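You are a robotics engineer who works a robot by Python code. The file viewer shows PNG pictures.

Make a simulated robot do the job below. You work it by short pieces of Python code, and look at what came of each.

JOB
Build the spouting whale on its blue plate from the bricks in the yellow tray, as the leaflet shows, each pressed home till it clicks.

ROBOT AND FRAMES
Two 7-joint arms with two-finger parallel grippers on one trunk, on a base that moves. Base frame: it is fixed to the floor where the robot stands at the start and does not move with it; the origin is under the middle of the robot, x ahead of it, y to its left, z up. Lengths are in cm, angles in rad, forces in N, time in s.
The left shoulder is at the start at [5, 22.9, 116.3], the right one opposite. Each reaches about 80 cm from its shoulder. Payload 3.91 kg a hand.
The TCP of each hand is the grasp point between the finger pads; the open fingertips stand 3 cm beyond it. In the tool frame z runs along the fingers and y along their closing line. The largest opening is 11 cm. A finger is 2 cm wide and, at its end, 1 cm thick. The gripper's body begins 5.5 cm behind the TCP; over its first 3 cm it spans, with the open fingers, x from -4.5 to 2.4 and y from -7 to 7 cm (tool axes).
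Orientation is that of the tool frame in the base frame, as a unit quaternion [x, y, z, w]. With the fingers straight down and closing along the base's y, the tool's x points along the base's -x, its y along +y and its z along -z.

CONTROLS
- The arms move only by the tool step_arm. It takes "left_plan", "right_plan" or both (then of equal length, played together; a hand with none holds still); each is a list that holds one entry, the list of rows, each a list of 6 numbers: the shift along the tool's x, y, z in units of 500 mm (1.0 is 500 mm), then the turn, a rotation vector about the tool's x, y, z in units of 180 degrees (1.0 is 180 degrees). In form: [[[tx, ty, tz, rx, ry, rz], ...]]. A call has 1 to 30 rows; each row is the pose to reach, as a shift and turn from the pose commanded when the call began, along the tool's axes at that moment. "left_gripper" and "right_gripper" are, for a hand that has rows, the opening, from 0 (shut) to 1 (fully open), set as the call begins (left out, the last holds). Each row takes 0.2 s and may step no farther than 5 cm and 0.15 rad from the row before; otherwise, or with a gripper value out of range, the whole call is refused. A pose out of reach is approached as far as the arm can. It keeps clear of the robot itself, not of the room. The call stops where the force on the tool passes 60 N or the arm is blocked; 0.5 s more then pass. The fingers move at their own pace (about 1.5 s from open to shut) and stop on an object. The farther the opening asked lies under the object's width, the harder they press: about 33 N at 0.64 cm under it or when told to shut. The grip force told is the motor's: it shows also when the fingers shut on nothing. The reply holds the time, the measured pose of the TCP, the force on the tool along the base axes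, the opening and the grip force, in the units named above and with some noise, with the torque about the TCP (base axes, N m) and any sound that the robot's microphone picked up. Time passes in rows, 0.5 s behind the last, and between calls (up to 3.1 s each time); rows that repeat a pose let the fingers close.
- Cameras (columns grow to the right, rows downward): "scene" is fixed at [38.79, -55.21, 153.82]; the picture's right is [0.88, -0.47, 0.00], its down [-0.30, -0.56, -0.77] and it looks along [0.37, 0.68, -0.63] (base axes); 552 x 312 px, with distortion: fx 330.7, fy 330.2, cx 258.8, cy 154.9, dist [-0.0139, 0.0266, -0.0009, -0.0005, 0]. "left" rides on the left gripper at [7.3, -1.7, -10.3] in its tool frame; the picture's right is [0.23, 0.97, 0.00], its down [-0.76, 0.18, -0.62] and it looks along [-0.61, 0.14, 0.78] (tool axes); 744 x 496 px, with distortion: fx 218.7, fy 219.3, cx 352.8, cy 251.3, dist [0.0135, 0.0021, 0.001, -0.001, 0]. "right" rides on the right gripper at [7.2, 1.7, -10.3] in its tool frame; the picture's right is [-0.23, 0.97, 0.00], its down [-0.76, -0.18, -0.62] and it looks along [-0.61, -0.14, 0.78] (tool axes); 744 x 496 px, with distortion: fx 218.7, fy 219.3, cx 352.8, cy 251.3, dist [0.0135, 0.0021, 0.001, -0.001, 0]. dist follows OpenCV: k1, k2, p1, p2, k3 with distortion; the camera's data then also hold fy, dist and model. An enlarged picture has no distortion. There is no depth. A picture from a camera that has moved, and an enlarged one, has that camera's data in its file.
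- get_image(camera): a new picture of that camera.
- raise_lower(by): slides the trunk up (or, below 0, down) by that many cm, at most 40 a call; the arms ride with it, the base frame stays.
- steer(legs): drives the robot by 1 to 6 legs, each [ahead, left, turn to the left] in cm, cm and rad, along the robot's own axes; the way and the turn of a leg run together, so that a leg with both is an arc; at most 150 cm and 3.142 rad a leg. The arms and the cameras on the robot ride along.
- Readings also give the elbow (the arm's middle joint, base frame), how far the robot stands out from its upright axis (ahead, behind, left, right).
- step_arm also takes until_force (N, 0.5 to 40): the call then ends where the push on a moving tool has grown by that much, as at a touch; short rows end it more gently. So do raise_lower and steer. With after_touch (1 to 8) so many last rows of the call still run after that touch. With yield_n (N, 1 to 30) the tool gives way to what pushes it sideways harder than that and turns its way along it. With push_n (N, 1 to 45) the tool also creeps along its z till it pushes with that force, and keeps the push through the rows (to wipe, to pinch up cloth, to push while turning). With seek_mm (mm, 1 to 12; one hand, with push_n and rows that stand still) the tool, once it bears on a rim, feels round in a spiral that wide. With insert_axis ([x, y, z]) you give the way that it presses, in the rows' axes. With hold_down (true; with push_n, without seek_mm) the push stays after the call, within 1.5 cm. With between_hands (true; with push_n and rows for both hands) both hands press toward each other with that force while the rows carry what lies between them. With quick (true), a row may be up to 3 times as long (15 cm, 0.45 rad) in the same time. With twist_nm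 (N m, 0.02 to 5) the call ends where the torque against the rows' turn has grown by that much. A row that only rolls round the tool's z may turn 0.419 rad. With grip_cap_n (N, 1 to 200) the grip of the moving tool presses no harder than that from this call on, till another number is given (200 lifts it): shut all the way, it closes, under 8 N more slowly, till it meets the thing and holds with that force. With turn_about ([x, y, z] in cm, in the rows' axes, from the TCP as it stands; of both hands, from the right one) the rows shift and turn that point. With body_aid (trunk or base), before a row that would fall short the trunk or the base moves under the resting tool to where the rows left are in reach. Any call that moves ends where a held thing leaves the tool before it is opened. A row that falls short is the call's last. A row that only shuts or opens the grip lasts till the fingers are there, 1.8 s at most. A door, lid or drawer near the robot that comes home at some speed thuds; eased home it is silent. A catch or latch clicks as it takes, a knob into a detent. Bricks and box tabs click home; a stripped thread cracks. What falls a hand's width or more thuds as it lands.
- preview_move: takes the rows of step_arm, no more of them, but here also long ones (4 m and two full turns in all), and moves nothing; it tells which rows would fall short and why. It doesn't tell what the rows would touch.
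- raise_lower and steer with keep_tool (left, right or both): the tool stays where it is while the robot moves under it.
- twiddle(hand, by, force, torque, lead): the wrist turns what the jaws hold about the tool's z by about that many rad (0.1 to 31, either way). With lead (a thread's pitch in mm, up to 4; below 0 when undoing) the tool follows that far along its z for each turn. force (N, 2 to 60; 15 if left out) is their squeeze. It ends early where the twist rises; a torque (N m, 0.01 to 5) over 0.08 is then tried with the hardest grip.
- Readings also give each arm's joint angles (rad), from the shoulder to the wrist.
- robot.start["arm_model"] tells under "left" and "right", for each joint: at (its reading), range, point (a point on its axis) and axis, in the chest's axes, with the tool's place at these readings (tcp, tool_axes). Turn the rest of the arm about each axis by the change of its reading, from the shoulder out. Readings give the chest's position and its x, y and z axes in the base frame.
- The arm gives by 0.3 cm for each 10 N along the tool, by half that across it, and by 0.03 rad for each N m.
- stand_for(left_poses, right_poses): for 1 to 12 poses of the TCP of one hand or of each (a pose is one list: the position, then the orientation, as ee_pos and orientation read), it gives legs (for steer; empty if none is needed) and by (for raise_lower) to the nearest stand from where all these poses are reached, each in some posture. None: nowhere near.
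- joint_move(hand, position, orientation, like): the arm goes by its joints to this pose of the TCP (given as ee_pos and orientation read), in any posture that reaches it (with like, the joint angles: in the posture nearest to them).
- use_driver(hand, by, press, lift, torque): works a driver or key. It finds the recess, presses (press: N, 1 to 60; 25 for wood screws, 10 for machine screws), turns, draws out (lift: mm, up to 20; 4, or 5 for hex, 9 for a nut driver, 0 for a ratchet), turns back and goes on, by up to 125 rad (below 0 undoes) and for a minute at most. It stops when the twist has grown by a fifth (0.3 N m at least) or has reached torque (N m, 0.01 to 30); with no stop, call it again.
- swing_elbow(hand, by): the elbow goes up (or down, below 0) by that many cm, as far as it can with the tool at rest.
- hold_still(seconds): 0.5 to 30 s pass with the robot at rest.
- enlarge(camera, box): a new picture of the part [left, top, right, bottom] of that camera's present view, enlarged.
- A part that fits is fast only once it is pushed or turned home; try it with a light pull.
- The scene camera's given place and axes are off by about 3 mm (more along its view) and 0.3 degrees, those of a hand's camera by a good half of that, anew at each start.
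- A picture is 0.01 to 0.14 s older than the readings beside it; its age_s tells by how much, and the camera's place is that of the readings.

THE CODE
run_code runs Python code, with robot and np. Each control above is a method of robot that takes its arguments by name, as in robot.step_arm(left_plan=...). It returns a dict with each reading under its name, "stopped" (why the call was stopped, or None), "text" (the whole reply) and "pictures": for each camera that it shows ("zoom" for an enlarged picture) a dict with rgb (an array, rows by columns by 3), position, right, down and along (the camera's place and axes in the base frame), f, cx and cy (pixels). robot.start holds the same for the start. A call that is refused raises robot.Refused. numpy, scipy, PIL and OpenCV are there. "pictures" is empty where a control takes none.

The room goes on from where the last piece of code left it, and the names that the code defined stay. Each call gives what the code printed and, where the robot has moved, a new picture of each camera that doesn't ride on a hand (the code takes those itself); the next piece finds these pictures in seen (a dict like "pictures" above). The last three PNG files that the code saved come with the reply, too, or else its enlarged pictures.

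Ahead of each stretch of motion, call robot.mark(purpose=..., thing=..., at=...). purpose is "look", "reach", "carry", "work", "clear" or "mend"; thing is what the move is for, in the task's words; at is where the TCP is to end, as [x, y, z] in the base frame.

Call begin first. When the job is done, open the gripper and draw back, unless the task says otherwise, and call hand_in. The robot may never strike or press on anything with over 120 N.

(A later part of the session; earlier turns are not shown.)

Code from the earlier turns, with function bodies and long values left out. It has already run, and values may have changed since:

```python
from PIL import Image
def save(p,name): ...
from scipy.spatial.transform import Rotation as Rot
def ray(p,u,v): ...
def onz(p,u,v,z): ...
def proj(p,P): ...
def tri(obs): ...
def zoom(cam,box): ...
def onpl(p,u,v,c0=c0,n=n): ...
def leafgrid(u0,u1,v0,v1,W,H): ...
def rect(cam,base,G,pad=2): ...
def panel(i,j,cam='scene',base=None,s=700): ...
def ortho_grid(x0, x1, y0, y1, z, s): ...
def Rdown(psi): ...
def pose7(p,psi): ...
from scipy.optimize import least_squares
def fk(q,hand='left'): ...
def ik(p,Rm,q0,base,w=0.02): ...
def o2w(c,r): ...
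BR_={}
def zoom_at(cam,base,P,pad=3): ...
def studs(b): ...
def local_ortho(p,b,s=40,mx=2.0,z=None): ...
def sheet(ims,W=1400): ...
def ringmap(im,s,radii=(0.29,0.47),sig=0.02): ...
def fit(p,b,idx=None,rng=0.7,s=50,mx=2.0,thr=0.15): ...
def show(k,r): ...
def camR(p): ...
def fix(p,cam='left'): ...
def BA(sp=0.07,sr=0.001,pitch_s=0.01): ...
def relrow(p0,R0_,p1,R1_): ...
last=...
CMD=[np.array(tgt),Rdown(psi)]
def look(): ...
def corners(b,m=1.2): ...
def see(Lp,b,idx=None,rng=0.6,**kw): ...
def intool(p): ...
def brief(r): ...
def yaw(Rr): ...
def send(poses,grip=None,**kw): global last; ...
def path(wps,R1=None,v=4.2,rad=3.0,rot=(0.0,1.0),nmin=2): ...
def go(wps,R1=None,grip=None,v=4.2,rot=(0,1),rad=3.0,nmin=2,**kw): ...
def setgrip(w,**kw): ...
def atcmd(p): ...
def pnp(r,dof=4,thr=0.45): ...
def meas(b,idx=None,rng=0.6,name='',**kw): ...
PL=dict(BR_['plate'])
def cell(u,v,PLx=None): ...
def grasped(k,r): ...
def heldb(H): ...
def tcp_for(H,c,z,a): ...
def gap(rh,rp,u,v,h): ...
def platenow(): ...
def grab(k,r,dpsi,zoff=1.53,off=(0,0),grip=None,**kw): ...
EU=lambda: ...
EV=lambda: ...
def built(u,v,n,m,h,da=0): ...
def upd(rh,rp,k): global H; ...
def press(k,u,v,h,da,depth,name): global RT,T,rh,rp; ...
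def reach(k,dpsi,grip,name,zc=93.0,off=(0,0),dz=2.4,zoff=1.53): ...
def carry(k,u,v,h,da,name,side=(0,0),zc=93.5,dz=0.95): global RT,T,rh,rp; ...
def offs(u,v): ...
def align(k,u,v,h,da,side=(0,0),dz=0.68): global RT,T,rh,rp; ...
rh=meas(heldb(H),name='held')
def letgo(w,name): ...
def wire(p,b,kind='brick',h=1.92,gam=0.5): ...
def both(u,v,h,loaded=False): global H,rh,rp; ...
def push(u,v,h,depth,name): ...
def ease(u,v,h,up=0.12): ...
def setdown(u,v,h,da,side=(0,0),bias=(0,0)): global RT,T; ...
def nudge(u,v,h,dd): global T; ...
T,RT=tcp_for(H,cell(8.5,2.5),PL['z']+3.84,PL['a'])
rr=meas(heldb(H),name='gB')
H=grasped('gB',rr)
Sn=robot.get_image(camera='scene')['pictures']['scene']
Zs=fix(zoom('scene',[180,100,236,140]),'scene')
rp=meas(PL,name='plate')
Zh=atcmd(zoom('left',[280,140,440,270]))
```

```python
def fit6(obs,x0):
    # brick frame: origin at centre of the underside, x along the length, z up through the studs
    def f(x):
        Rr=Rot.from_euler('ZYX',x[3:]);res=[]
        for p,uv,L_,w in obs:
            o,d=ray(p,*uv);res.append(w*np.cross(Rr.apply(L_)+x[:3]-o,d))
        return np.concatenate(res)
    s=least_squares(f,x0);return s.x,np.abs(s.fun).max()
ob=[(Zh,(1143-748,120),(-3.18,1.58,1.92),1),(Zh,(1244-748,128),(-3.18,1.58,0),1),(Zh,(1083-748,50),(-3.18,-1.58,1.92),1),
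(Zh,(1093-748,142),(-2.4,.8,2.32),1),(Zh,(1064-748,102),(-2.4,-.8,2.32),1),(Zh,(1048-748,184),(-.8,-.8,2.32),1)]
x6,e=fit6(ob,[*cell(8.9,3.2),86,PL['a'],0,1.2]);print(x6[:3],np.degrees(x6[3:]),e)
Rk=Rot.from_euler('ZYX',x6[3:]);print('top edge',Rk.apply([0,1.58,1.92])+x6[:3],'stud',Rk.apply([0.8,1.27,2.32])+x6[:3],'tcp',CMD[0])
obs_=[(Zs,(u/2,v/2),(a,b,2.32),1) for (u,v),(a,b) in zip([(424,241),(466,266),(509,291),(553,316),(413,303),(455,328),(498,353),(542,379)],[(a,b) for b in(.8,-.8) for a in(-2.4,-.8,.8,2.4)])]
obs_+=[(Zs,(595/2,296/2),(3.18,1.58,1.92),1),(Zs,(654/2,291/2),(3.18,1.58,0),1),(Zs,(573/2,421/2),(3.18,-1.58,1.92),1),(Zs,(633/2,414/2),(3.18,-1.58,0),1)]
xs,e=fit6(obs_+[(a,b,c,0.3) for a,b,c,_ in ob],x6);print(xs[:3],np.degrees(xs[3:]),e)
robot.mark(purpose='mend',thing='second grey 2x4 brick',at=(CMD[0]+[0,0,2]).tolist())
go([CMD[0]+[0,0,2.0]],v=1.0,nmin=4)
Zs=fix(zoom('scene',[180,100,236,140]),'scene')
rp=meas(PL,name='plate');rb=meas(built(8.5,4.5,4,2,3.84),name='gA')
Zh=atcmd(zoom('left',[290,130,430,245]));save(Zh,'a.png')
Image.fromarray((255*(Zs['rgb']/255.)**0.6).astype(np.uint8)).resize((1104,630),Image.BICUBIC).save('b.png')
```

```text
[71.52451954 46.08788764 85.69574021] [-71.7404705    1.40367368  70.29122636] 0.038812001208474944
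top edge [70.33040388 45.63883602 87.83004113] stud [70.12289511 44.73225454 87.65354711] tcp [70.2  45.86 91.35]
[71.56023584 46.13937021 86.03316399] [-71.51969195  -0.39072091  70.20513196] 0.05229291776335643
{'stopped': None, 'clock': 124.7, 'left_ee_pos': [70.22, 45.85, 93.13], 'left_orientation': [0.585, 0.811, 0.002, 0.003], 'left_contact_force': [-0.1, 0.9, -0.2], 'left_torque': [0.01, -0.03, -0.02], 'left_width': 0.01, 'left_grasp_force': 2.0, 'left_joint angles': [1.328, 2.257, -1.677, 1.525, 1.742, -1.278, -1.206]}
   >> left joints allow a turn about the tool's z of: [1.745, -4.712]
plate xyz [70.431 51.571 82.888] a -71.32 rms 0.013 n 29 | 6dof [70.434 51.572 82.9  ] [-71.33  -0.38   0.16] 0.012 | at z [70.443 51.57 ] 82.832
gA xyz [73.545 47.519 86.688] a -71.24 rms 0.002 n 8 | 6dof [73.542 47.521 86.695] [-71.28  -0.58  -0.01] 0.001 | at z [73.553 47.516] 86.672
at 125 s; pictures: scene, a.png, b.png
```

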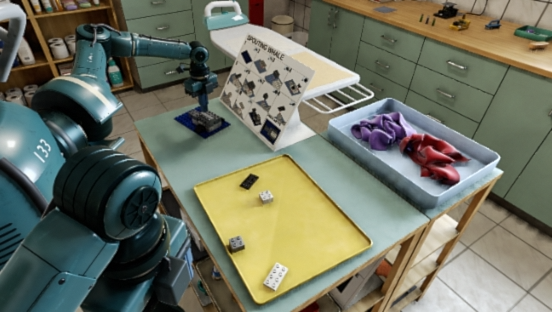

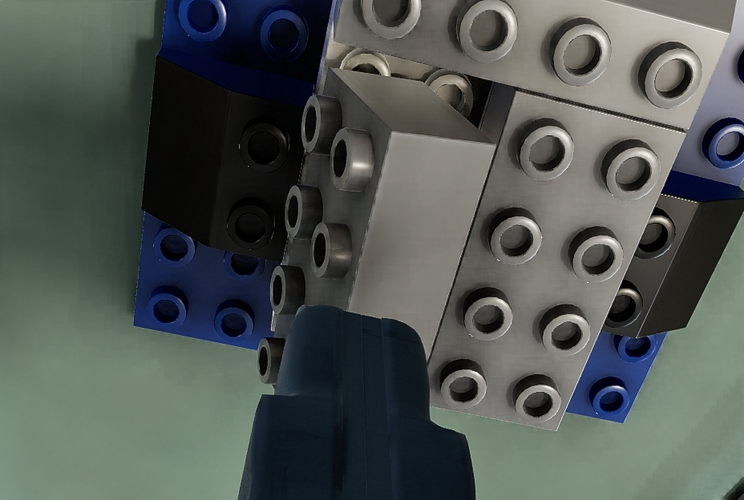

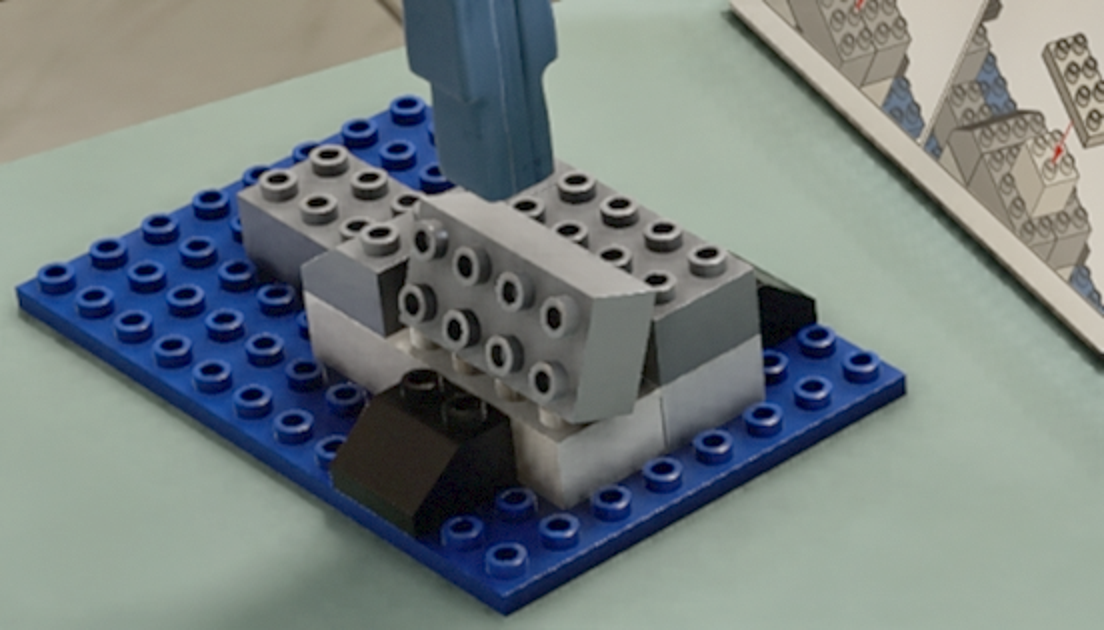

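```python
def inframe(p,Rr,t):
    Mi=Rr.inv();q=dict(p,position=Mi.apply(np.array(p['position'])-t),right=Mi.apply(p['right']),down=Mi.apply(p['down']),along=Mi.apply(p['along']));return q
ob=[(Zh,(390,131),(-3.18,1.58,1.92),1),(Zh,(495,141),(-3.18,1.58,0),1),(Zh,(331,68),(-3.18,-1.58,1.92),1),
(Zh,(340,158),(-2.4,.8,2.32),1),(Zh,(319,249),(-.8,.8,2.32),1),(Zh,(310,121),(-2.4,-.8,2.32),1),(Zh,(293,210),(-.8,-.8,2.32),1),(Zh,(278,288),(.8,-.8,2.32),1),(Zh,(264,360),(2.4,-.8,2.32),1)]
x6,e=fit6(ob,xs);print(x6[:3],np.degrees(x6[3:]),e)
xs,e=fit6([(a,b,c,0.3) for a,b,c,_ in obs_]+ob,x6);print(xs[:3],np.degrees(xs[3:]),e)
BETA=np.radians(32)
def tilt_grasp(x6,p=(1.17,1.0)):
    Rk=Rot.from_euler('ZYX',x6[3:]);up=np.array([0,np.sin(BETA),np.cos(BETA)])
    zt=-up;yt=np.array([-1.,0,0]);xt=np.cross(yt,zt)
    return Rk.apply(np.array([0,*p])+3.2*up)+x6[:3],Rk*Rot.from_matrix(np.array([xt,yt,zt]).T)
G,RGt=tilt_grasp(xs);print(G,RGt.as_matrix().T.round(2),[ (G+RGt.apply([s,0,3.2])).round(2) for s in(-1,1)])
TAB=PL['z']-1.04
D6=np.array([69.5,35.0,TAB,PL['a'],0,0]);Dp,RD=tilt_grasp(D6);print(Dp,RD.as_matrix().T.round(2),[(Dp+RD.apply([s,0,3.2])).round(2) for s in(-1,1)],TAB,cell(11.5,-0.5))
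print(robot.preview_move(left_plan=[[relrow(*CMD,G+[0,0,2.5],RGt),relrow(*CMD,G,RGt),relrow(*CMD,G+[0,0,3],RGt),relrow(*CMD,Dp+[0,0,3],RD),relrow(*CMD,Dp,RD),relrow(*CMD,[69.5,35,89],Rdown(PL['a']))]])['text'])
```

```text
[71.45780387 46.1774184  86.05490789] [-71.36093493   0.00744309  71.32569533] 0.04958292872529113
[71.47164581 46.18264566 86.04022421] [-71.08557018   0.00253507  71.09042902] 0.050561148022807645
[69.02665055 45.34466558 89.9548418 ] [[-0.73 -0.25 -0.63]
 [-0.32  0.95  0.  ]
 [ 0.6   0.2  -0.78]] [array([71.67, 46.25, 88.1 ]), array([70.2 , 45.75, 86.84])]
[72.21725505 35.91049446 85.50574142] [[-0.8  -0.27  0.53]
 [-0.32  0.95 -0.  ]
 [-0.5  -0.17 -0.85]] [array([71.41, 35.64, 82.26]), array([69.81, 35.1 , 83.32])] 81.79198751448824 [67.41205721 40.4420591 ]
every row is in reach
at 125 s; pictures: scene
```

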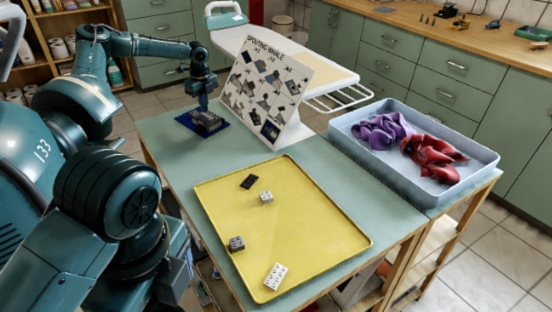

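```python
robot.mark(purpose='mend',thing='second grey 2x4 brick',at=G.tolist())
go([G+[0,0,2.2]],RGt,grip=7.8,grip_cap_n=200)
rp=meas(PL,name='plate')
Zh=atcmd(zoom('left',[285,150,425,260]))
def wire6(p,x6):
    Rk=Rot.from_euler('ZYX',x6[3:]);return wire(inframe(p,Rk,x6[:3]),dict(c=np.zeros(2),a=0,n=4,m=2,z=2.32),gam=0.7)
def ring6(p,x6,rng=0.5):
    Rk=Rot.from_euler('ZYX',x6[3:]);r=fit(inframe(p,Rk,x6[:3]),dict(c=np.zeros(2),a=0,n=4,m=2,z=2.32),rng=rng);y,e,n=pnp(r,6)
    Rl=Rot.from_euler('z',y[3])*Rot.from_rotvec([*y[4:6],0]);Rn=Rk*Rl;t=Rk.apply(y[:3]-Rl.apply([0,0,2.32]))+x6[:3]
    out=np.r_[t,Rn.as_euler('ZYX')];print('6dof',t.round(3),np.degrees(out[3:]).round(2),round(e,4),n);return out
xn=ring6(Zh,xs)
sheet([look()['rgb'],wire6(Zh,xn)],1500).save('a.png')
```

```text
{'stopped': None, 'clock': 127.9, 'left_ee_pos': [69.14, 45.45, 92.14], 'left_orientation': [-0.153, 0.928, 0.053, 0.334], 'left_contact_force': [-0.1, 0.7, 0.0], 'left_torque': [0.0, 0.01, -0.01], 'left_width': 7.78, 'left_grasp_force': 0.0, 'left_joint angles': [1.339, 2.566, -1.911, 2.007, 0.887, -0.553, 1.03]}
   >> left joints allow a turn about the tool's z of: [6.283, -1.92]
plate xyz [70.556 51.672 83.039] a -71.29 rms 0.008 n 28 | 6dof [70.559 51.676 82.992] [-71.22  -0.61   0.1 ] 0.002 | at z [70.748 51.862] 82.832
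6dof [71.53  46.255 86.188] [-72.06  -0.53  69.38] 0.0019 6
at 128 s; pictures: scene, a.png
```

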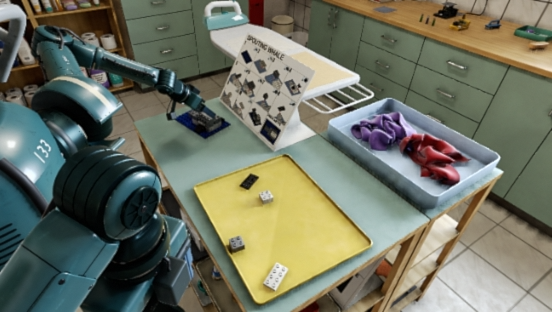

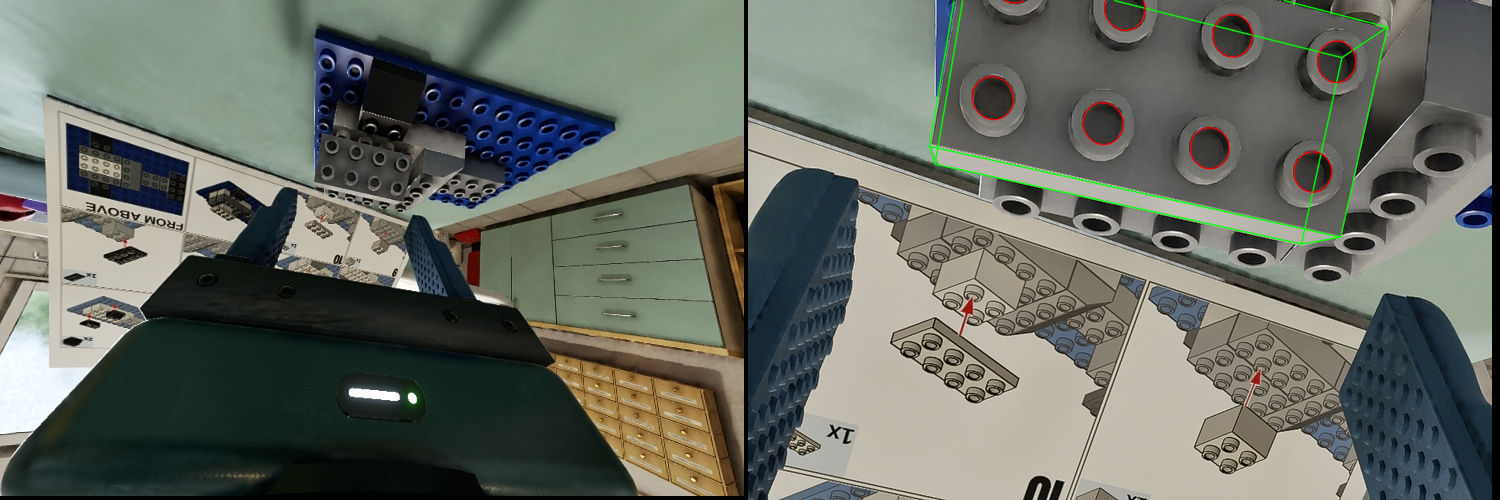

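```python
xn=ring6(atcmd(zoom('left',[300,120,425,210])),xn)
G,RGt=tilt_grasp(xn);low=(G+RGt.apply([1,0,3.2]))[2];G[2]+=max(0,rp['x'][2]+3.84+0.1-low);print(G,low)
go([G],RGt,v=1.0,nmin=4)
setgrip(0)
Zh=atcmd(zoom('left',[285,125,435,240]));xh=ring6(Zh,xn);w1=wire6(Zh,xh)
assert 6.1<last['left_width']<6.45
HR=CMD[1].inv()*Rot.from_euler('ZYX',xh[3:]);Ht=CMD[1].inv().apply(xh[:3]-CMD[0]);print(Ht,HR.as_euler('ZYX',degrees=True))
def held6(): return np.r_[CMD[0]+CMD[1].apply(Ht),(CMD[1]*HR).as_euler('ZYX')]
go([CMD[0]+[0,0,2.8]-0.3*EV()],v=1.4,nmin=4)
Zh=atcmd(zoom('left',[285,125,435,240]));xh=ring6(Zh,held6());sheet([w1,wire6(Zh,xh)],1500).save('a.png')
HR=CMD[1].inv()*Rot.from_euler('ZYX',xh[3:]);Ht=CMD[1].inv().apply(xh[:3]-CMD[0]);print(Ht,HR.as_euler('ZYX',degrees=True))
rp=meas(PL,name='plate')
```

```text
6dof [71.538 46.284 86.162] [-71.62  -0.23  68.89] 0.0023 8
[69.22459261 45.53223867 90.17258232] 87.01307247956866
{'stopped': None, 'clock': 129.1, 'left_ee_pos': [69.21, 45.55, 89.97], 'left_orientation': [-0.152, 0.935, 0.051, 0.316], 'left_contact_force': [-0.5, -0.1, 0.2], 'left_torque': [0.04, 0.0, 0.03], 'left_width': 7.78, 'left_grasp_force': 0.1, 'left_joint angles': [1.225, 2.478, -1.958, 1.958, 0.846, -0.452, 1.161]}
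   >> left joints allow a turn about the tool's z of: [6.283, -2.094]
{'stopped': None, 'clock': 130.1, 'left_ee_pos': [69.2, 45.57, 89.99], 'left_orientation': [-0.152, 0.935, 0.051, 0.316], 'left_contact_force': [-0.8, 0.1, 0.2], 'left_torque': [-0.01, 0.0, -0.02], 'left_width': 6.25, 'left_grasp_force': 33.4, 'left_joint angles': [1.225, 2.478, -1.958, 1.958, 0.848, -0.452, 1.159]}
   >> left_mean force: [-0.17, 0.08, 0.16]
   >> left joints allow a turn about the tool's z of: [6.283, -2.094]
6dof [71.549 46.291 86.14 ] [-71.94  -0.44  67.94] 0.003 8
[0.46548251 0.00313277 4.69327474] [ -89.87383965    0.35879194 -148.95431298]
{'stopped': None, 'clock': 131.2, 'left_ee_pos': [69.0, 45.36, 92.89], 'left_orientation': [-0.151, 0.936, 0.049, 0.315], 'left_contact_force': [0.5, -0.5, -0.5], 'left_torque': [-0.01, 0.03, 0.01], 'left_width': 6.25, 'left_grasp_force': 33.4, 'left_joint angles': [1.119, 2.515, -1.871, 2.0, 0.948, -0.435, 1.127]}
   >> left joints allow a turn about the tool's z of: [6.283, -2.094]
6dof [71.26  46.196 88.924] [-71.95  -0.42  67.58] 0.0031 8
[0.4786382  0.00450995 4.70336155] [ -89.85364115    0.35250938 -149.31773848]
plate xyz [70.557 51.7   82.992] a -71.25 rms 0.009 n 29 | 6dof [70.546 51.686 82.973] [-71.36  -0.55  -0.21] 0.003 | at z [70.681 51.827] 82.832
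at 131 s; pictures: scene, a.png
```

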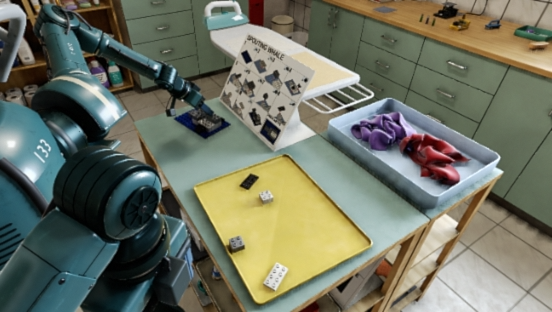

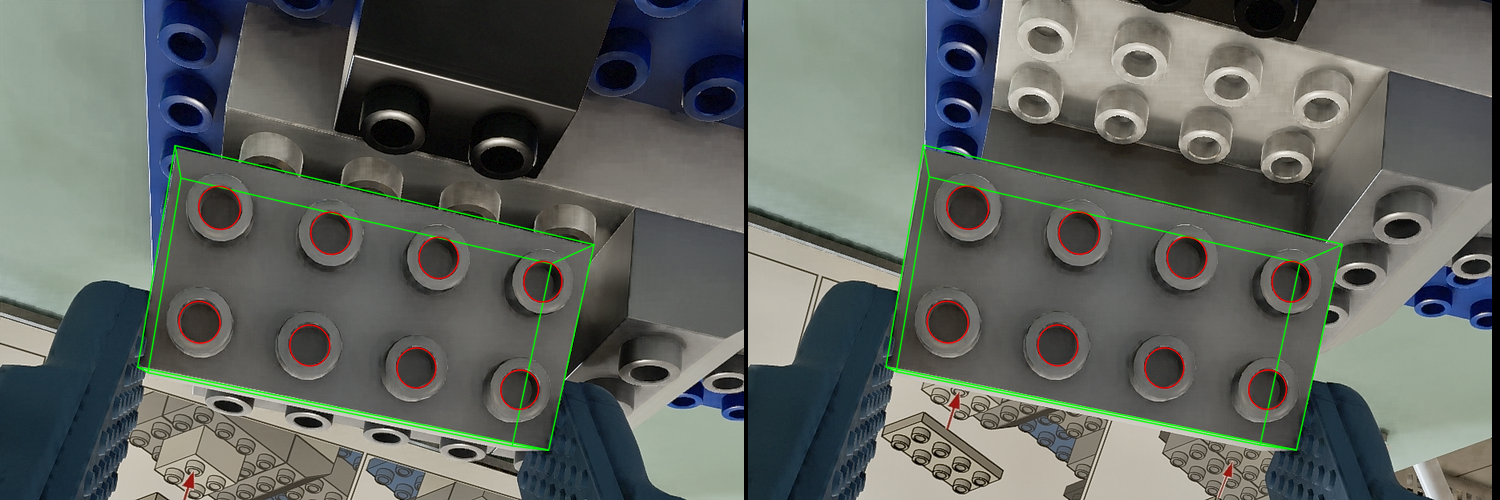

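```python
RD=Rot.from_euler('z',PL['a'])*HR.inv();SPOT=np.array([71.0,33.8,TAB]);Dp=SPOT-RD.apply(Ht)
print(Dp,[(Dp+RD.apply([s,0,3.2])).round(2) for s in(-1,1)])
ps=path([[*Dp[:2],93.2],Dp+[0,0,0.6]],RD,rad=2.0,rot=(0,0.8),v=2.5)
pv=robot.preview_move(left_plan=[[relrow(*CMD,*q) for q in ps]])['text'];print(pv,len(ps));assert 'every row' in pv
robot.mark(purpose='mend',thing='second grey 2x4 brick',at=Dp.tolist())
send(ps)
rp=meas(PL,name='plate');Zh=atcmd(zoom('left',[285,125,435,240]));xh=ring6(Zh,held6())
sheet([look()['rgb'],wire6(Zh,xh)],1500).save('a.png')
```

```text
[73.67615913 34.66273894 85.59258991] [array([72.94, 34.44, 82.33]), array([71.31, 33.89, 83.35])]
every row is in reach 14
{'stopped': None, 'clock': 134.3, 'left_ee_pos': [73.79, 34.62, 86.09], 'left_orientation': [-0.154, 0.953, -0.038, -0.26], 'left_contact_force': [-1.1, 0.6, 0.1], 'left_torque': [0.01, -0.02, -0.02], 'left_width': 6.25, 'left_grasp_force': 32.9, 'left_joint angles': [0.696, 1.688, -1.422, 1.063, 2.238, -1.513, 0.309]}
   >> left joints allow a turn about the tool's z of: [3.316, -2.618]
plate xyz [70.352 51.635 82.89 ] a -71.1 rms 0.01 n 23 | 6dof [70.352 51.637 82.855] [-71.08  -0.43   0.06] 0.003 | at z [70.325 51.677] 82.832
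6dof [71.106 33.878 82.361] [-71.71   1.1    3.56] 0.003 8
at 134 s; pictures: scene, a.png
```

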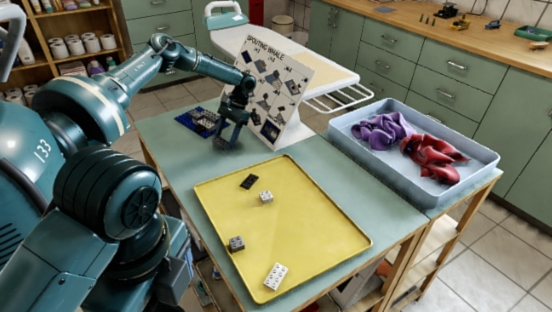

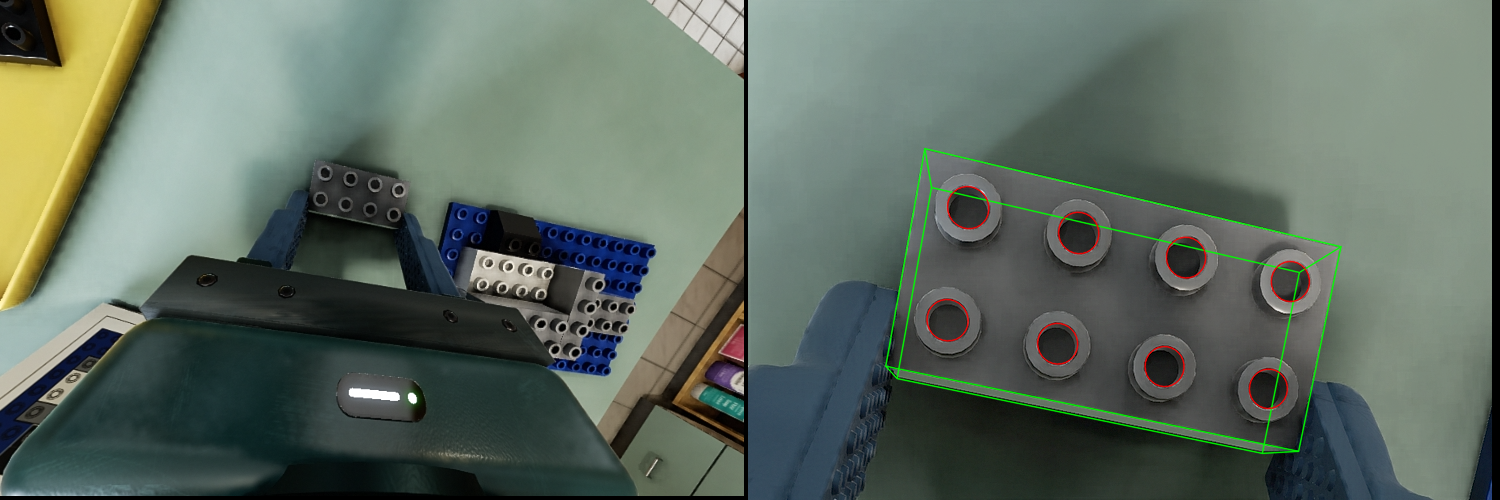

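```python
send([(CMD[0]+[0,0,dz],CMD[1]) for dz in (-0.25,-0.45,-0.58)])
setgrip(7.4)
bb=dict(BR_['gB'],c=SPOT[:2].copy(),a=PL['a'],z=TAB+2.32)
Gs=np.array([*bb['c'],bb['z']+2.89]);robot.mark(purpose='mend',thing='second grey 2x4 brick',at=Gs.tolist())
go([Gs+[0,0,0.8]],Rdown(bb['a']+np.pi/2),v=1.5,nmin=5)
r=meas(bb,name='gB');print(grasped('gB',r));rp=meas(PL,name='plate')
sheet([look()['rgb'],r['vis']],1500).save('a.png')
```

```text
{'stopped': None, 'clock': 135.2, 'left_ee_pos': [73.64, 34.66, 85.69], 'left_orientation': [-0.154, 0.952, -0.041, -0.26], 'left_contact_force': [-0.4, 0.4, 4.5], 'left_torque': [-0.17, 0.13, -0.03], 'left_width': 6.25, 'left_grasp_force': 32.6, 'left_joint angles': [0.691, 1.677, -1.429, 1.049, 2.246, -1.508, 0.298]}
   >> left joints allow a turn about the tool's z of: [3.316, -2.618]
{'stopped': None, 'clock': 136.2, 'left_ee_pos': [73.63, 34.65, 85.68], 'left_orientation': [-0.155, 0.952, -0.042, -0.26], 'left_contact_force': [0.2, 0.1, 0.6], 'left_torque': [0.02, -0.03, 0.06], 'left_width': 7.46, 'left_grasp_force': 0.1, 'left_joint angles': [0.691, 1.679, -1.429, 1.051, 2.248, -1.51, 0.298]}
   >> left_mean force: [0.26, -0.26, 0.0]
   >> left joints allow a turn about the tool's z of: [3.316, -2.618]
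{'stopped': None, 'clock': 138.0, 'left_ee_pos': [71.08, 33.84, 87.75], 'left_orientation': [-0.158, 0.987, -0.002, 0.003], 'left_contact_force': [-0.4, 0.2, 0.2], 'left_torque': [0.01, 0.01, 0.02], 'left_width': 7.46, 'left_grasp_force': 0.0, 'left_joint angles': [0.644, 2.089, -1.471, 1.775, 1.944, -0.789, 0.681]}
   >> left joints allow a turn about the tool's z of: [3.665, -2.793]
gB xyz [71.179 33.85  84.094] a -71.98 rms 0.004 n 8 | 6dof [71.177 33.847 84.101] [-71.87  -0.77   0.22] 0.002 | at z [71.174 33.846] 84.112
{'k': 'gB', 't': array([-0.1858805 , -0.01000199,  3.70749685]), 'da': np.float64(-1.5795802374786352)}
plate xyz [70.475 51.524 83.026] a -71.22 rms 0.008 n 25 | 6dof [70.48  51.59  82.948] [-71.15  -0.35   0.21] 0.007 | at z [70.543 51.797] 82.832
at 138 s; pictures: scene, a.png
```

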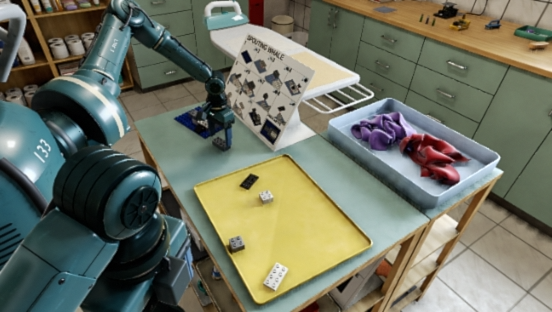

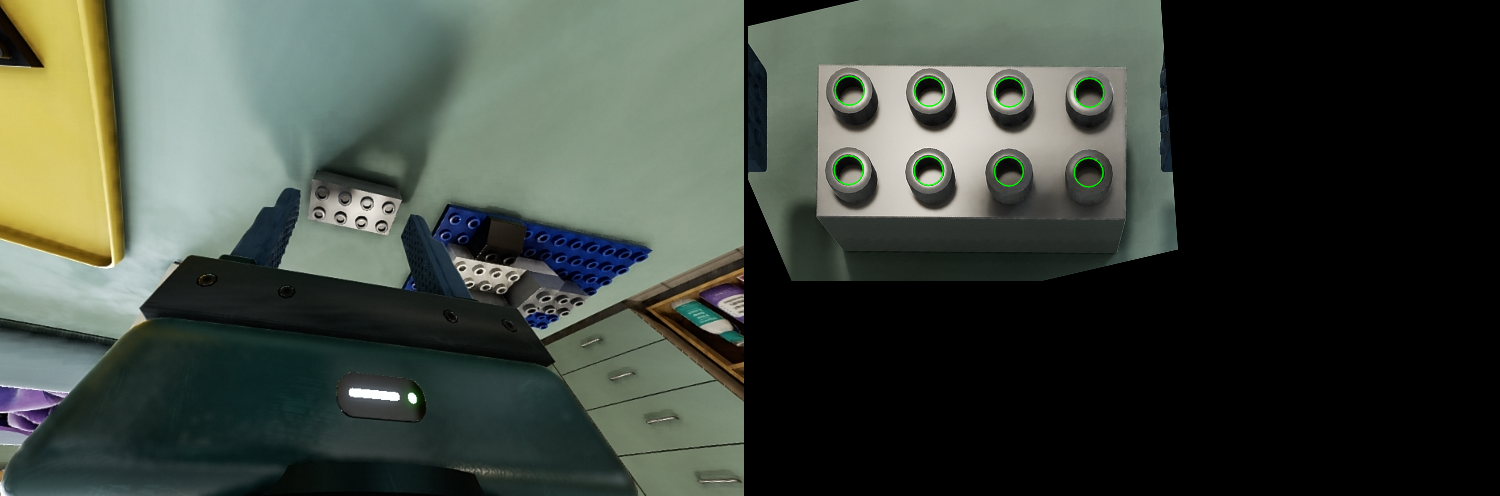

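```python
x=r['x'];go([x[:3]+[0,0,2.90]],Rdown(x[3]+np.pi/2),v=1.0,grip=6.7,nmin=3)
r=meas(dict(bb,c=x[:2],z=x[2],a=x[3]),name='gB');Hq=grasped('gB',r);print(Hq)
assert 2.84<Hq['t'][2]<2.95 and abs(Hq['t'][0])<0.13
setgrip(0,grip_cap_n=15)
rr=meas(dict(bb,c=x[:2],z=x[2],a=x[3]),name='gB');H=grasped('gB',rr);print(H)
save(zoom('left',[280,160,440,260]),'a.png')
```

```text
{'stopped': None, 'clock': 139.0, 'left_ee_pos': [71.24, 33.87, 86.97], 'left_orientation': [-0.159, 0.987, -0.002, 0.004], 'left_contact_force': [0.0, -0.7, 0.3], 'left_torque': [0.0, -0.02, 0.01], 'left_width': 6.75, 'left_grasp_force': 0.0, 'left_joint angles': [0.641, 2.065, -1.484, 1.759, 1.939, -0.775, 0.682]}
   >> left joints allow a turn about the tool's z of: [3.665, -2.967]
gB xyz [71.141 33.921 84.164] a -72.61 rms 0.005 n 8 | 6dof [71.144 33.921 84.159] [-72.48  -0.15   0.3 ] 0.004 | at z [71.174 33.942] 84.094
{'k': 'gB', 't': array([0.01430276, 0.07978334, 2.83033184]), 'da': np.float64(-1.5817483950066031)}
Traceback (most recent call last):
  File "code57", line 3, in <module>
    assert 2.84<Hq['t'][2]<2.95 and abs(Hq['t'][0])<0.13
           ^^^^^^^^^^^^^^^^^^^^^^^^^^^^^^^^^^^^^^^^^^^^^
AssertionError
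at 139 s; pictures: scene, 369_zoom.png
```

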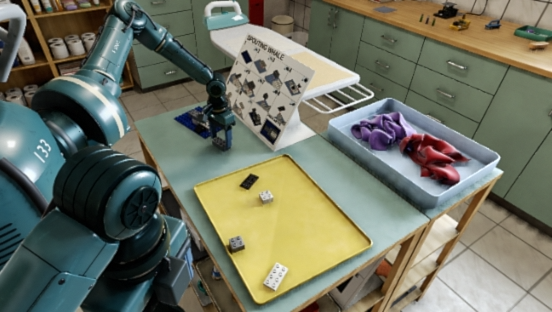

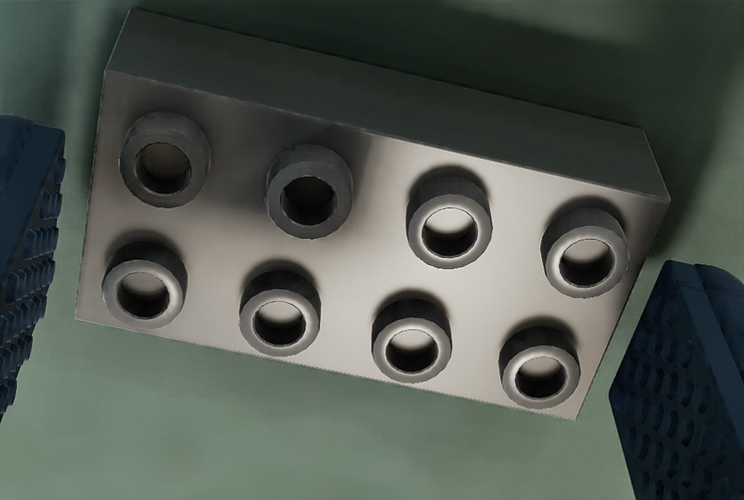

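```python
send([(CMD[0]+[0,0,0.06],CMD[1])])
r=meas(dict(bb,c=x[:2],z=x[2],a=x[3]),name='gB');Hq=grasped('gB',r);print(Hq)
setgrip(0,grip_cap_n=15)
rr=meas(dict(bb,c=x[:2],z=x[2],a=x[3]),name='gB');H=grasped('gB',rr);print(H)
save(zoom('left',[280,160,440,260]),'a.png')
```

```text
{'stopped': None, 'clock': 139.3, 'left_ee_pos': [71.23, 33.87, 86.97], 'left_orientation': [-0.159, 0.987, -0.003, 0.003], 'left_contact_force': [0.7, 0.1, 0.2], 'left_torque': [0.03, 0.01, 0.01], 'left_width': 6.75, 'left_grasp_force': 0.1, 'left_joint angles': [0.641, 2.065, -1.482, 1.759, 1.939, -0.775, 0.682]}
   >> left joints allow a turn about the tool's z of: [3.665, -2.967]
gB xyz [71.153 33.916 84.211] a -72.58 rms 0.005 n 8 | 6dof [71.158 33.917 84.2  ] [-72.37  -0.08   0.51] 0.004 | at z [71.212 33.944] 84.094
{'k': 'gB', 't': array([0.00504449, 0.07130291, 2.8437104 ]), 'da': np.float64(-1.5813313889403577)}
{'stopped': None, 'clock': 140.3, 'left_ee_pos': [71.23, 33.88, 87.01], 'left_orientation': [-0.156, 0.988, -0.003, 0.003], 'left_contact_force': [0.4, -0.2, -0.3], 'left_torque': [-0.01, -0.02, 0.02], 'left_width': 5.71, 'left_grasp_force': 12.8, 'left_joint angles': [0.642, 2.066, -1.482, 1.759, 1.939, -0.777, 0.677]}
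   >> left_mean force: [0.0, -0.07, 0.06]
   >> left joints allow a turn about the tool's z of: [3.665, -2.967]
gB xyz [71.177 33.883 84.173] a -72.0 rms 0.004 n 8 | 6dof [71.181 33.886 84.164] [-72.03   0.58  -0.03] 0.004 | at z [71.211 33.902] 84.094
{'k': 'gB', 't': array([-0.00765281,  0.03239805,  2.88115742]), 'da': np.float64(-1.5712262376649737)}
at 140 s; pictures: scene, a.png
```

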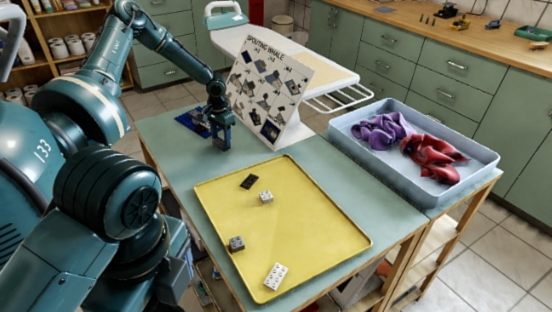

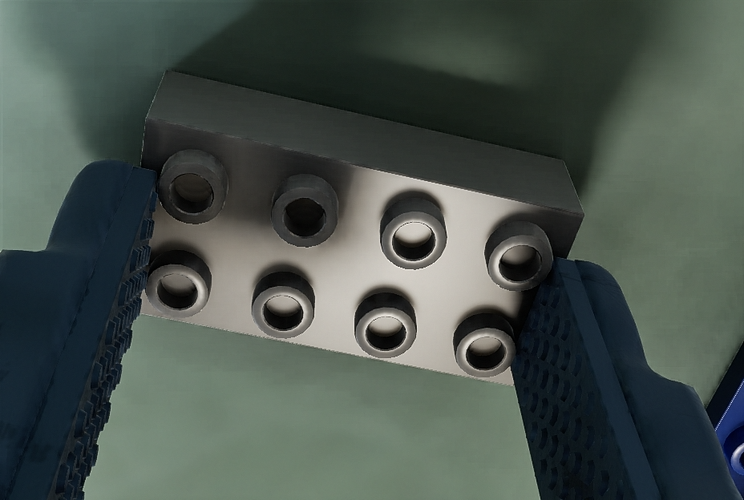

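```python
T,RT=tcp_for(H,cell(8.5,2.5),PL['z']+3.84,PL['a']);Tp=T+0.6*EU()-0.5*EV()
robot.mark(purpose='carry',thing='second grey 2x4 brick',at=T.tolist())
go([[*CMD[0][:2],T[2]+2.0],Tp+[0,0,1.9]+2.0*EU()-0.5*EV(),Tp+[0,0,1.1]],RT,v=2.0,rad=1.5)
assert last['stopped'] is None
FIXH=False
d,g=both(8.5,2.5,3.84);print(H)
ra=meas(built(8.5,4.5,4,2,3.84),name='gA');print(cell(8.5,4.5,dict(c=rp['x'][:2],a=rp['x'][3])))
sheet([look()['rgb'],zoom('left',[280,160,440,270])['rgb'],rp['vis']],1500).save('a.png')
```

```text
{'stopped': None, 'clock': 143.2, 'left_ee_pos': [70.13, 45.8, 90.58], 'left_orientation': [-0.16, 0.987, 0.001, 0.004], 'left_contact_force': [-0.2, -0.2, 0.6], 'left_torque': [0.0, -0.01, 0.0], 'left_width': 5.71, 'left_grasp_force': 13.0, 'left_joint angles': [0.831, 2.185, -1.684, 1.513, 2.131, -0.909, 0.236]}
   >> left joints allow a turn about the tool's z of: [3.316, -3.142]
held xyz [70.159 45.791 87.759] a -71.43 rms 0.004 n 8 | 6dof [70.16  45.792 87.758] [-71.42   0.06   0.02] 0.004 | at z [70.155 45.791] 87.772
plate xyz [70.429 51.648 82.802] a -71.35 rms 0.011 n 27 | 6dof [70.432 51.625 82.816] [-71.27  -0.62  -0.03] 0.003 | at z [70.42 51.63] 82.832
   offset u,v [ 0.662 -0.528] gap 1.117 turn -0.08
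{'k': 'gB', 't': array([-0.01228956,  0.0316993 ,  2.89383622]), 'da': np.float64(-1.5704319022789512)}
gA xyz [73.54  47.612 86.636] a -71.22 rms 0.002 n 8 | 6dof [73.536 47.61  86.643] [-71.2   -0.38   0.03] 0.001 | at z [73.515 47.597] 86.672
[73.48023339 47.61137825]
at 143 s; pictures: scene, a.png
```

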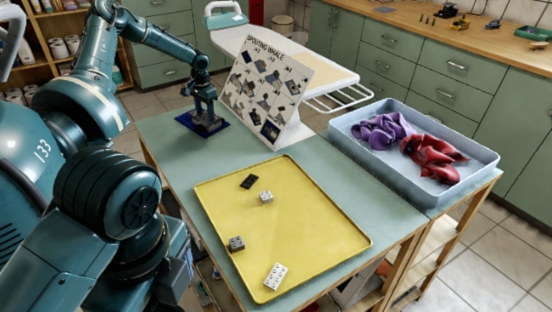

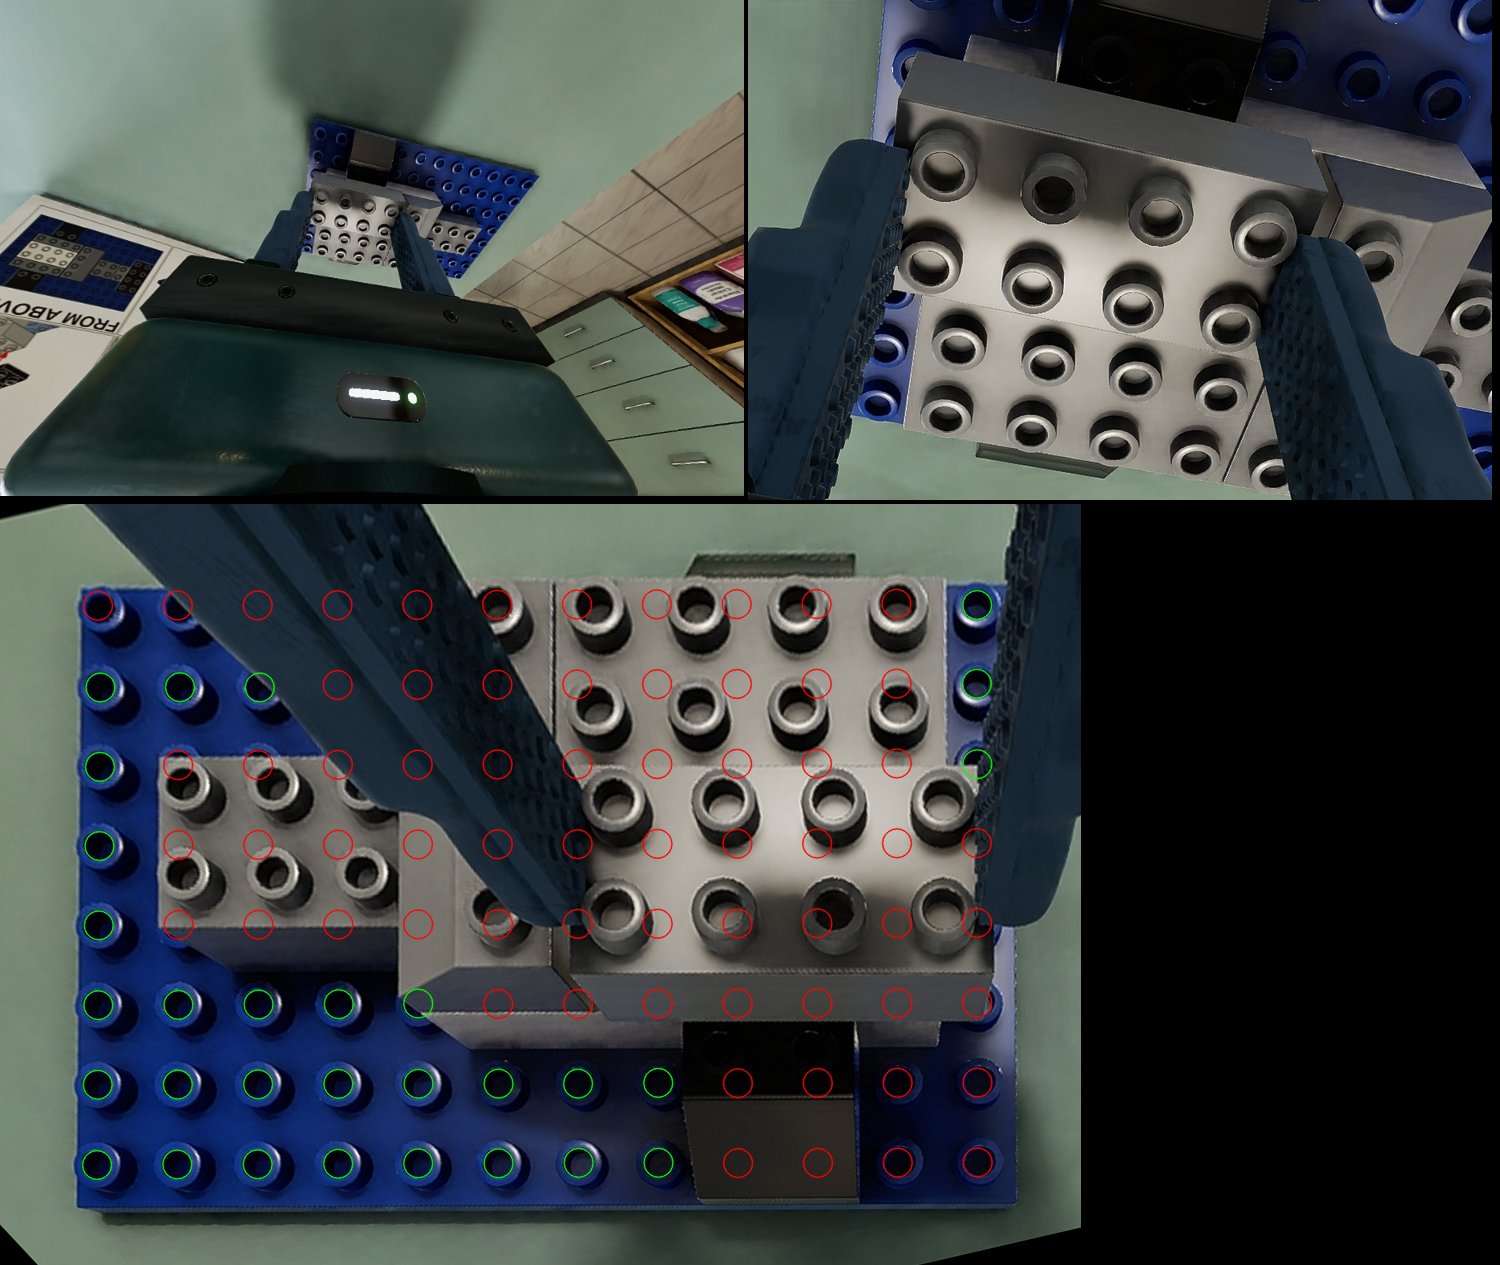

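```python
REF=(8.5,4.5,4,2,3.84)
def both(u,v,h,loaded=False):
    global rh,rp,H
    rh=meas(heldb(H),name='held')
    if FIXH:
        b=heldb(H);print('   in-hand',grasped(H['k'],rh)['t'].round(3));rh['x']=np.r_[b['c'],b['z'],b['a']]
    else: H=grasped(H['k'],rh)
    P0=platenow() if loaded else PL
    rp=meas(P0,name='plate');gap(rh,rp,u,v,h)
    if REF:
        b=built(*REF);b['z']=rp['x'][2]+REF[4];ra=meas(b,name='ref')
        a=0.5*(rp['x'][3]+ra['x'][3]);rp['x']=np.r_[ra['x'][:2]-cell(REF[0],REF[1],dict(c=np.zeros(2),a=a)),ra['x'][2]-REF[4],a];gap(rh,rp,u,v,h)
    d=rh['x'][:2]-cell(u,v,dict(c=rp['x'][:2],a=rp['x'][3]))
    return np.r_[d,0],rh['x'][2]-rp['x'][2]-h
both(8.5,2.5,3.84)
PL.update(c=rp['x'][:2].copy(),z=rp['x'][2],a=rp['x'][3]);T,RT=tcp_for(H,cell(8.5,2.5),PL['z']+3.84,PL['a'])
P=T+0.05*EU()-0.05*EV()+[0,0,.65]
send([(0.5*CMD[0]+0.5*P,RT),(0.15*CMD[0]+0.85*P,RT),(P,RT)])
d,g=both(8.5,2.5,3.84)
save(zoom('left',[280,160,440,270]),'a.png')
```

```text
held xyz [70.156 45.79  87.773] a -71.44 rms 0.004 n 8 | 6dof [70.158 45.792 87.77 ] [-71.47   0.31  -0.04] 0.004 | at z [70.159 45.791] 87.759
plate xyz [70.429 51.648 82.802] a -71.35 rms 0.011 n 27 | 6dof [70.431 51.626 82.816] [-71.27  -0.62  -0.03] 0.003 | at z [70.42  51.631] 82.832
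   offset u,v [ 0.663 -0.532] gap 1.132 turn -0.09
ref xyz [73.538 47.613 86.642] a -71.24 rms 0.002 n 8 | 6dof [73.531 47.609 86.652] [-71.29  -0.31  -0.11] 0.001 | at z [73.54  47.617] 86.642
   offset u,v [ 0.642 -0.587] gap 1.131 turn -0.15
{'stopped': None, 'clock': 144.0, 'left_ee_pos': [70.53, 46.46, 90.07], 'left_orientation': [-0.16, 0.987, 0.0, 0.004], 'left_contact_force': [-0.5, 0.9, 0.3], 'left_torque': [0.0, 0.04, -0.01], 'left_width': 5.71, 'left_grasp_force': 12.4, 'left_joint angles': [0.846, 2.164, -1.705, 1.477, 2.142, -0.909, 0.211]}
   >> left joints allow a turn about the tool's z of: [3.316, -3.142]
held xyz [70.48  46.525 87.279] a -71.25 rms 0.005 n 8 | 6dof [70.48  46.525 87.279] [-71.29   0.16  -0.09] 0.004 | at z [70.475 46.523] 87.292
plate xyz [70.436 51.711 82.951] a -71.07 rms 0.01 n 28 | 6dof [70.434 51.703 82.931] [-71.09  -0.62  -0.09] 0.004 | at z [70.476 51.789] 82.802
   offset u,v [ 0.12  -0.041] gap 0.488 turn -0.18
ref xyz [73.556 47.715 86.721] a -71.08 rms 0.002 n 8 | 6dof [73.552 47.713 86.726] [-71.07  -0.28  -0.  ] 0.002 | at z [73.507 47.689] 86.791
   offset u,v [ 0.128 -0.095] gap 0.559 turn -0.17
at 144 s; pictures: scene, a.png
```

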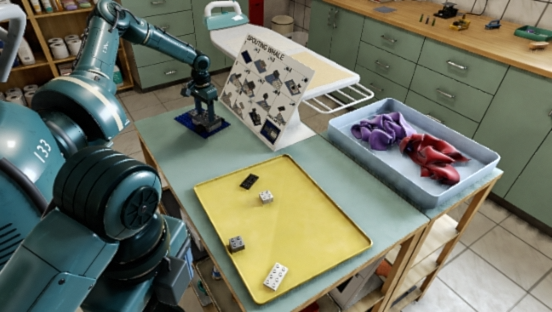

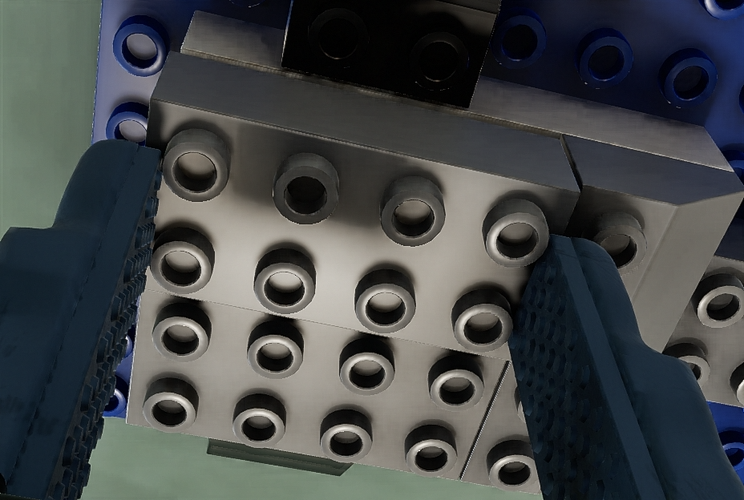

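```python
PL.update(c=rp['x'][:2].copy(),z=rp['x'][2],a=rp['x'][3]);T=CMD[0]-0.9*d-[0,0,g];RT=Rdown(yaw(RT)+np.radians(0.12))
send([(T+[0,0,dz],RT) for dz in (0.54,0.5,0.42,0.29)])
d,g=both(8.5,2.5,3.84)
save(zoom('left',[280,160,440,270]),'a.png')
```

```text
{'stopped': None, 'clock': 145.0, 'left_ee_pos': [70.7, 46.48, 89.88], 'left_orientation': [-0.165, 0.986, 0.0, 0.006], 'left_contact_force': [1.4, -0.4, 4.0], 'left_torque': [0.05, 0.02, -0.05], 'left_width': 5.71, 'left_grasp_force': 12.3, 'left_joint angles': [0.85, 2.159, -1.712, 1.466, 2.145, -0.908, 0.213]}
   >> left joints allow a turn about the tool's z of: [3.316, -3.142]
held xyz [70.521 46.662 87.024] a -71.19 rms 0.005 n 8 | 6dof [70.521 46.663 87.023] [-71.3    0.4   -0.25] 0.004 | at z [70.524 46.662] 87.011
plate xyz [70.434 51.676 82.834] a -71.43 rms 0.01 n 29 | 6dof [70.434 51.671 82.799] [-71.42  -0.71   0.  ] 0.004 | at z [70.411 51.649] 82.881
   offset u,v [-0.019  0.086] gap 0.349 turn 0.24
ref xyz [73.524 47.654 86.61 ] a -71.43 rms 0.003 n 8 | 6dof [73.517 47.65  86.62 ] [-71.45  -0.45  -0.04] 0.001 | at z [73.48  47.626] 86.674
   offset u,v [-0.016  0.038] gap 0.414 turn 0.24
at 145 s; pictures: scene, a.png
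```

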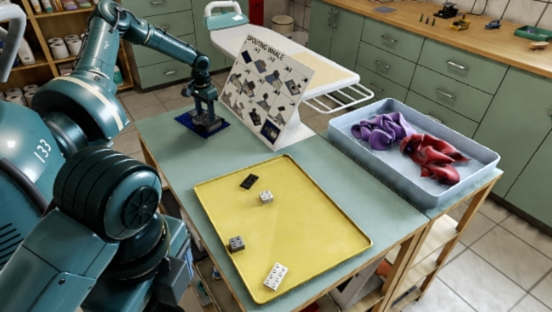

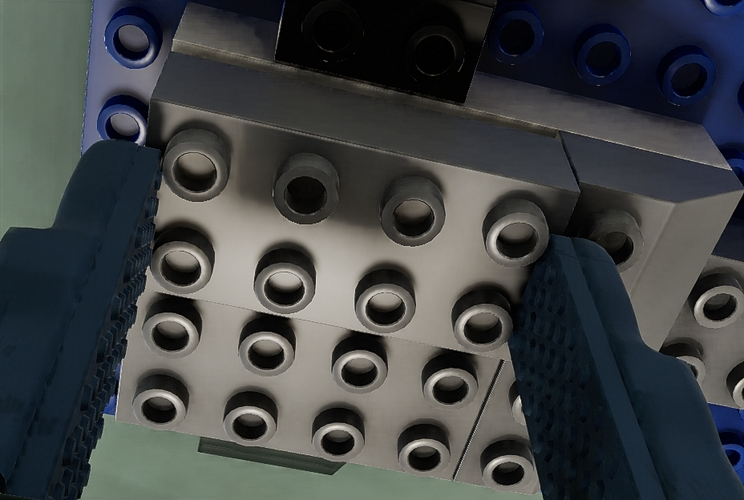

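```python
robot.mark(purpose='work',thing='second grey 2x4 brick',at=(T+[0,0,0.3]).tolist())
send([(T+[0,0,dz],RT) for dz in (0.38,0.38,0.38,0.8,1.3)],6.4,grip_cap_n=200)
rg=meas(built(8.5,2.5,4,2,3.84+0.35),name='gB');ra=meas(built(8.5,4.5,4,2,3.84),name='gA')
dd=rg['x'][:3]-ra['x'][:3];print(dd@EU(),dd@EV()+3.2,dd[2])
save(zoom('left',[280,140,440,260]),'a.png')
Zs=zoom('scene',[180,100,236,140]);Image.fromarray((255*(Zs['rgb']/255.)**0.6).astype(np.uint8)).resize((1104,630),Image.BICUBIC).save('b.png')
```

```text
{'stopped': None, 'clock': 146.7, 'left_ee_pos': [70.5, 46.66, 90.82], 'left_orientation': [-0.164, 0.987, 0.0, 0.003], 'left_contact_force': [0.6, 0.0, 0.3], 'left_torque': [0.03, -0.02, 0.0], 'left_width': 6.4, 'left_grasp_force': 0.0, 'left_joint angles': [0.845, 2.176, -1.688, 1.47, 2.147, -0.935, 0.208]}
   >> left joints allow a turn about the tool's z of: [3.316, -3.142]
gB xyz [70.502 46.684 87.046] a -71.2 rms 0.003 n 8 | 6dof [70.505 46.684 87.04 ] [-71.09  -0.02   0.26] 0.003 | at z [70.484 46.683] 87.071
gA xyz [73.506 47.698 86.679] a -71.24 rms 0.001 n 8 | 6dof [73.505 47.697 86.681] [-71.21  -0.12   0.05] 0.001 | at z [73.48  47.689] 86.721
-0.014872657397116806 0.030129159356636404 0.36612947590154477
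at 147 s; pictures: scene, a.png, b.png
```

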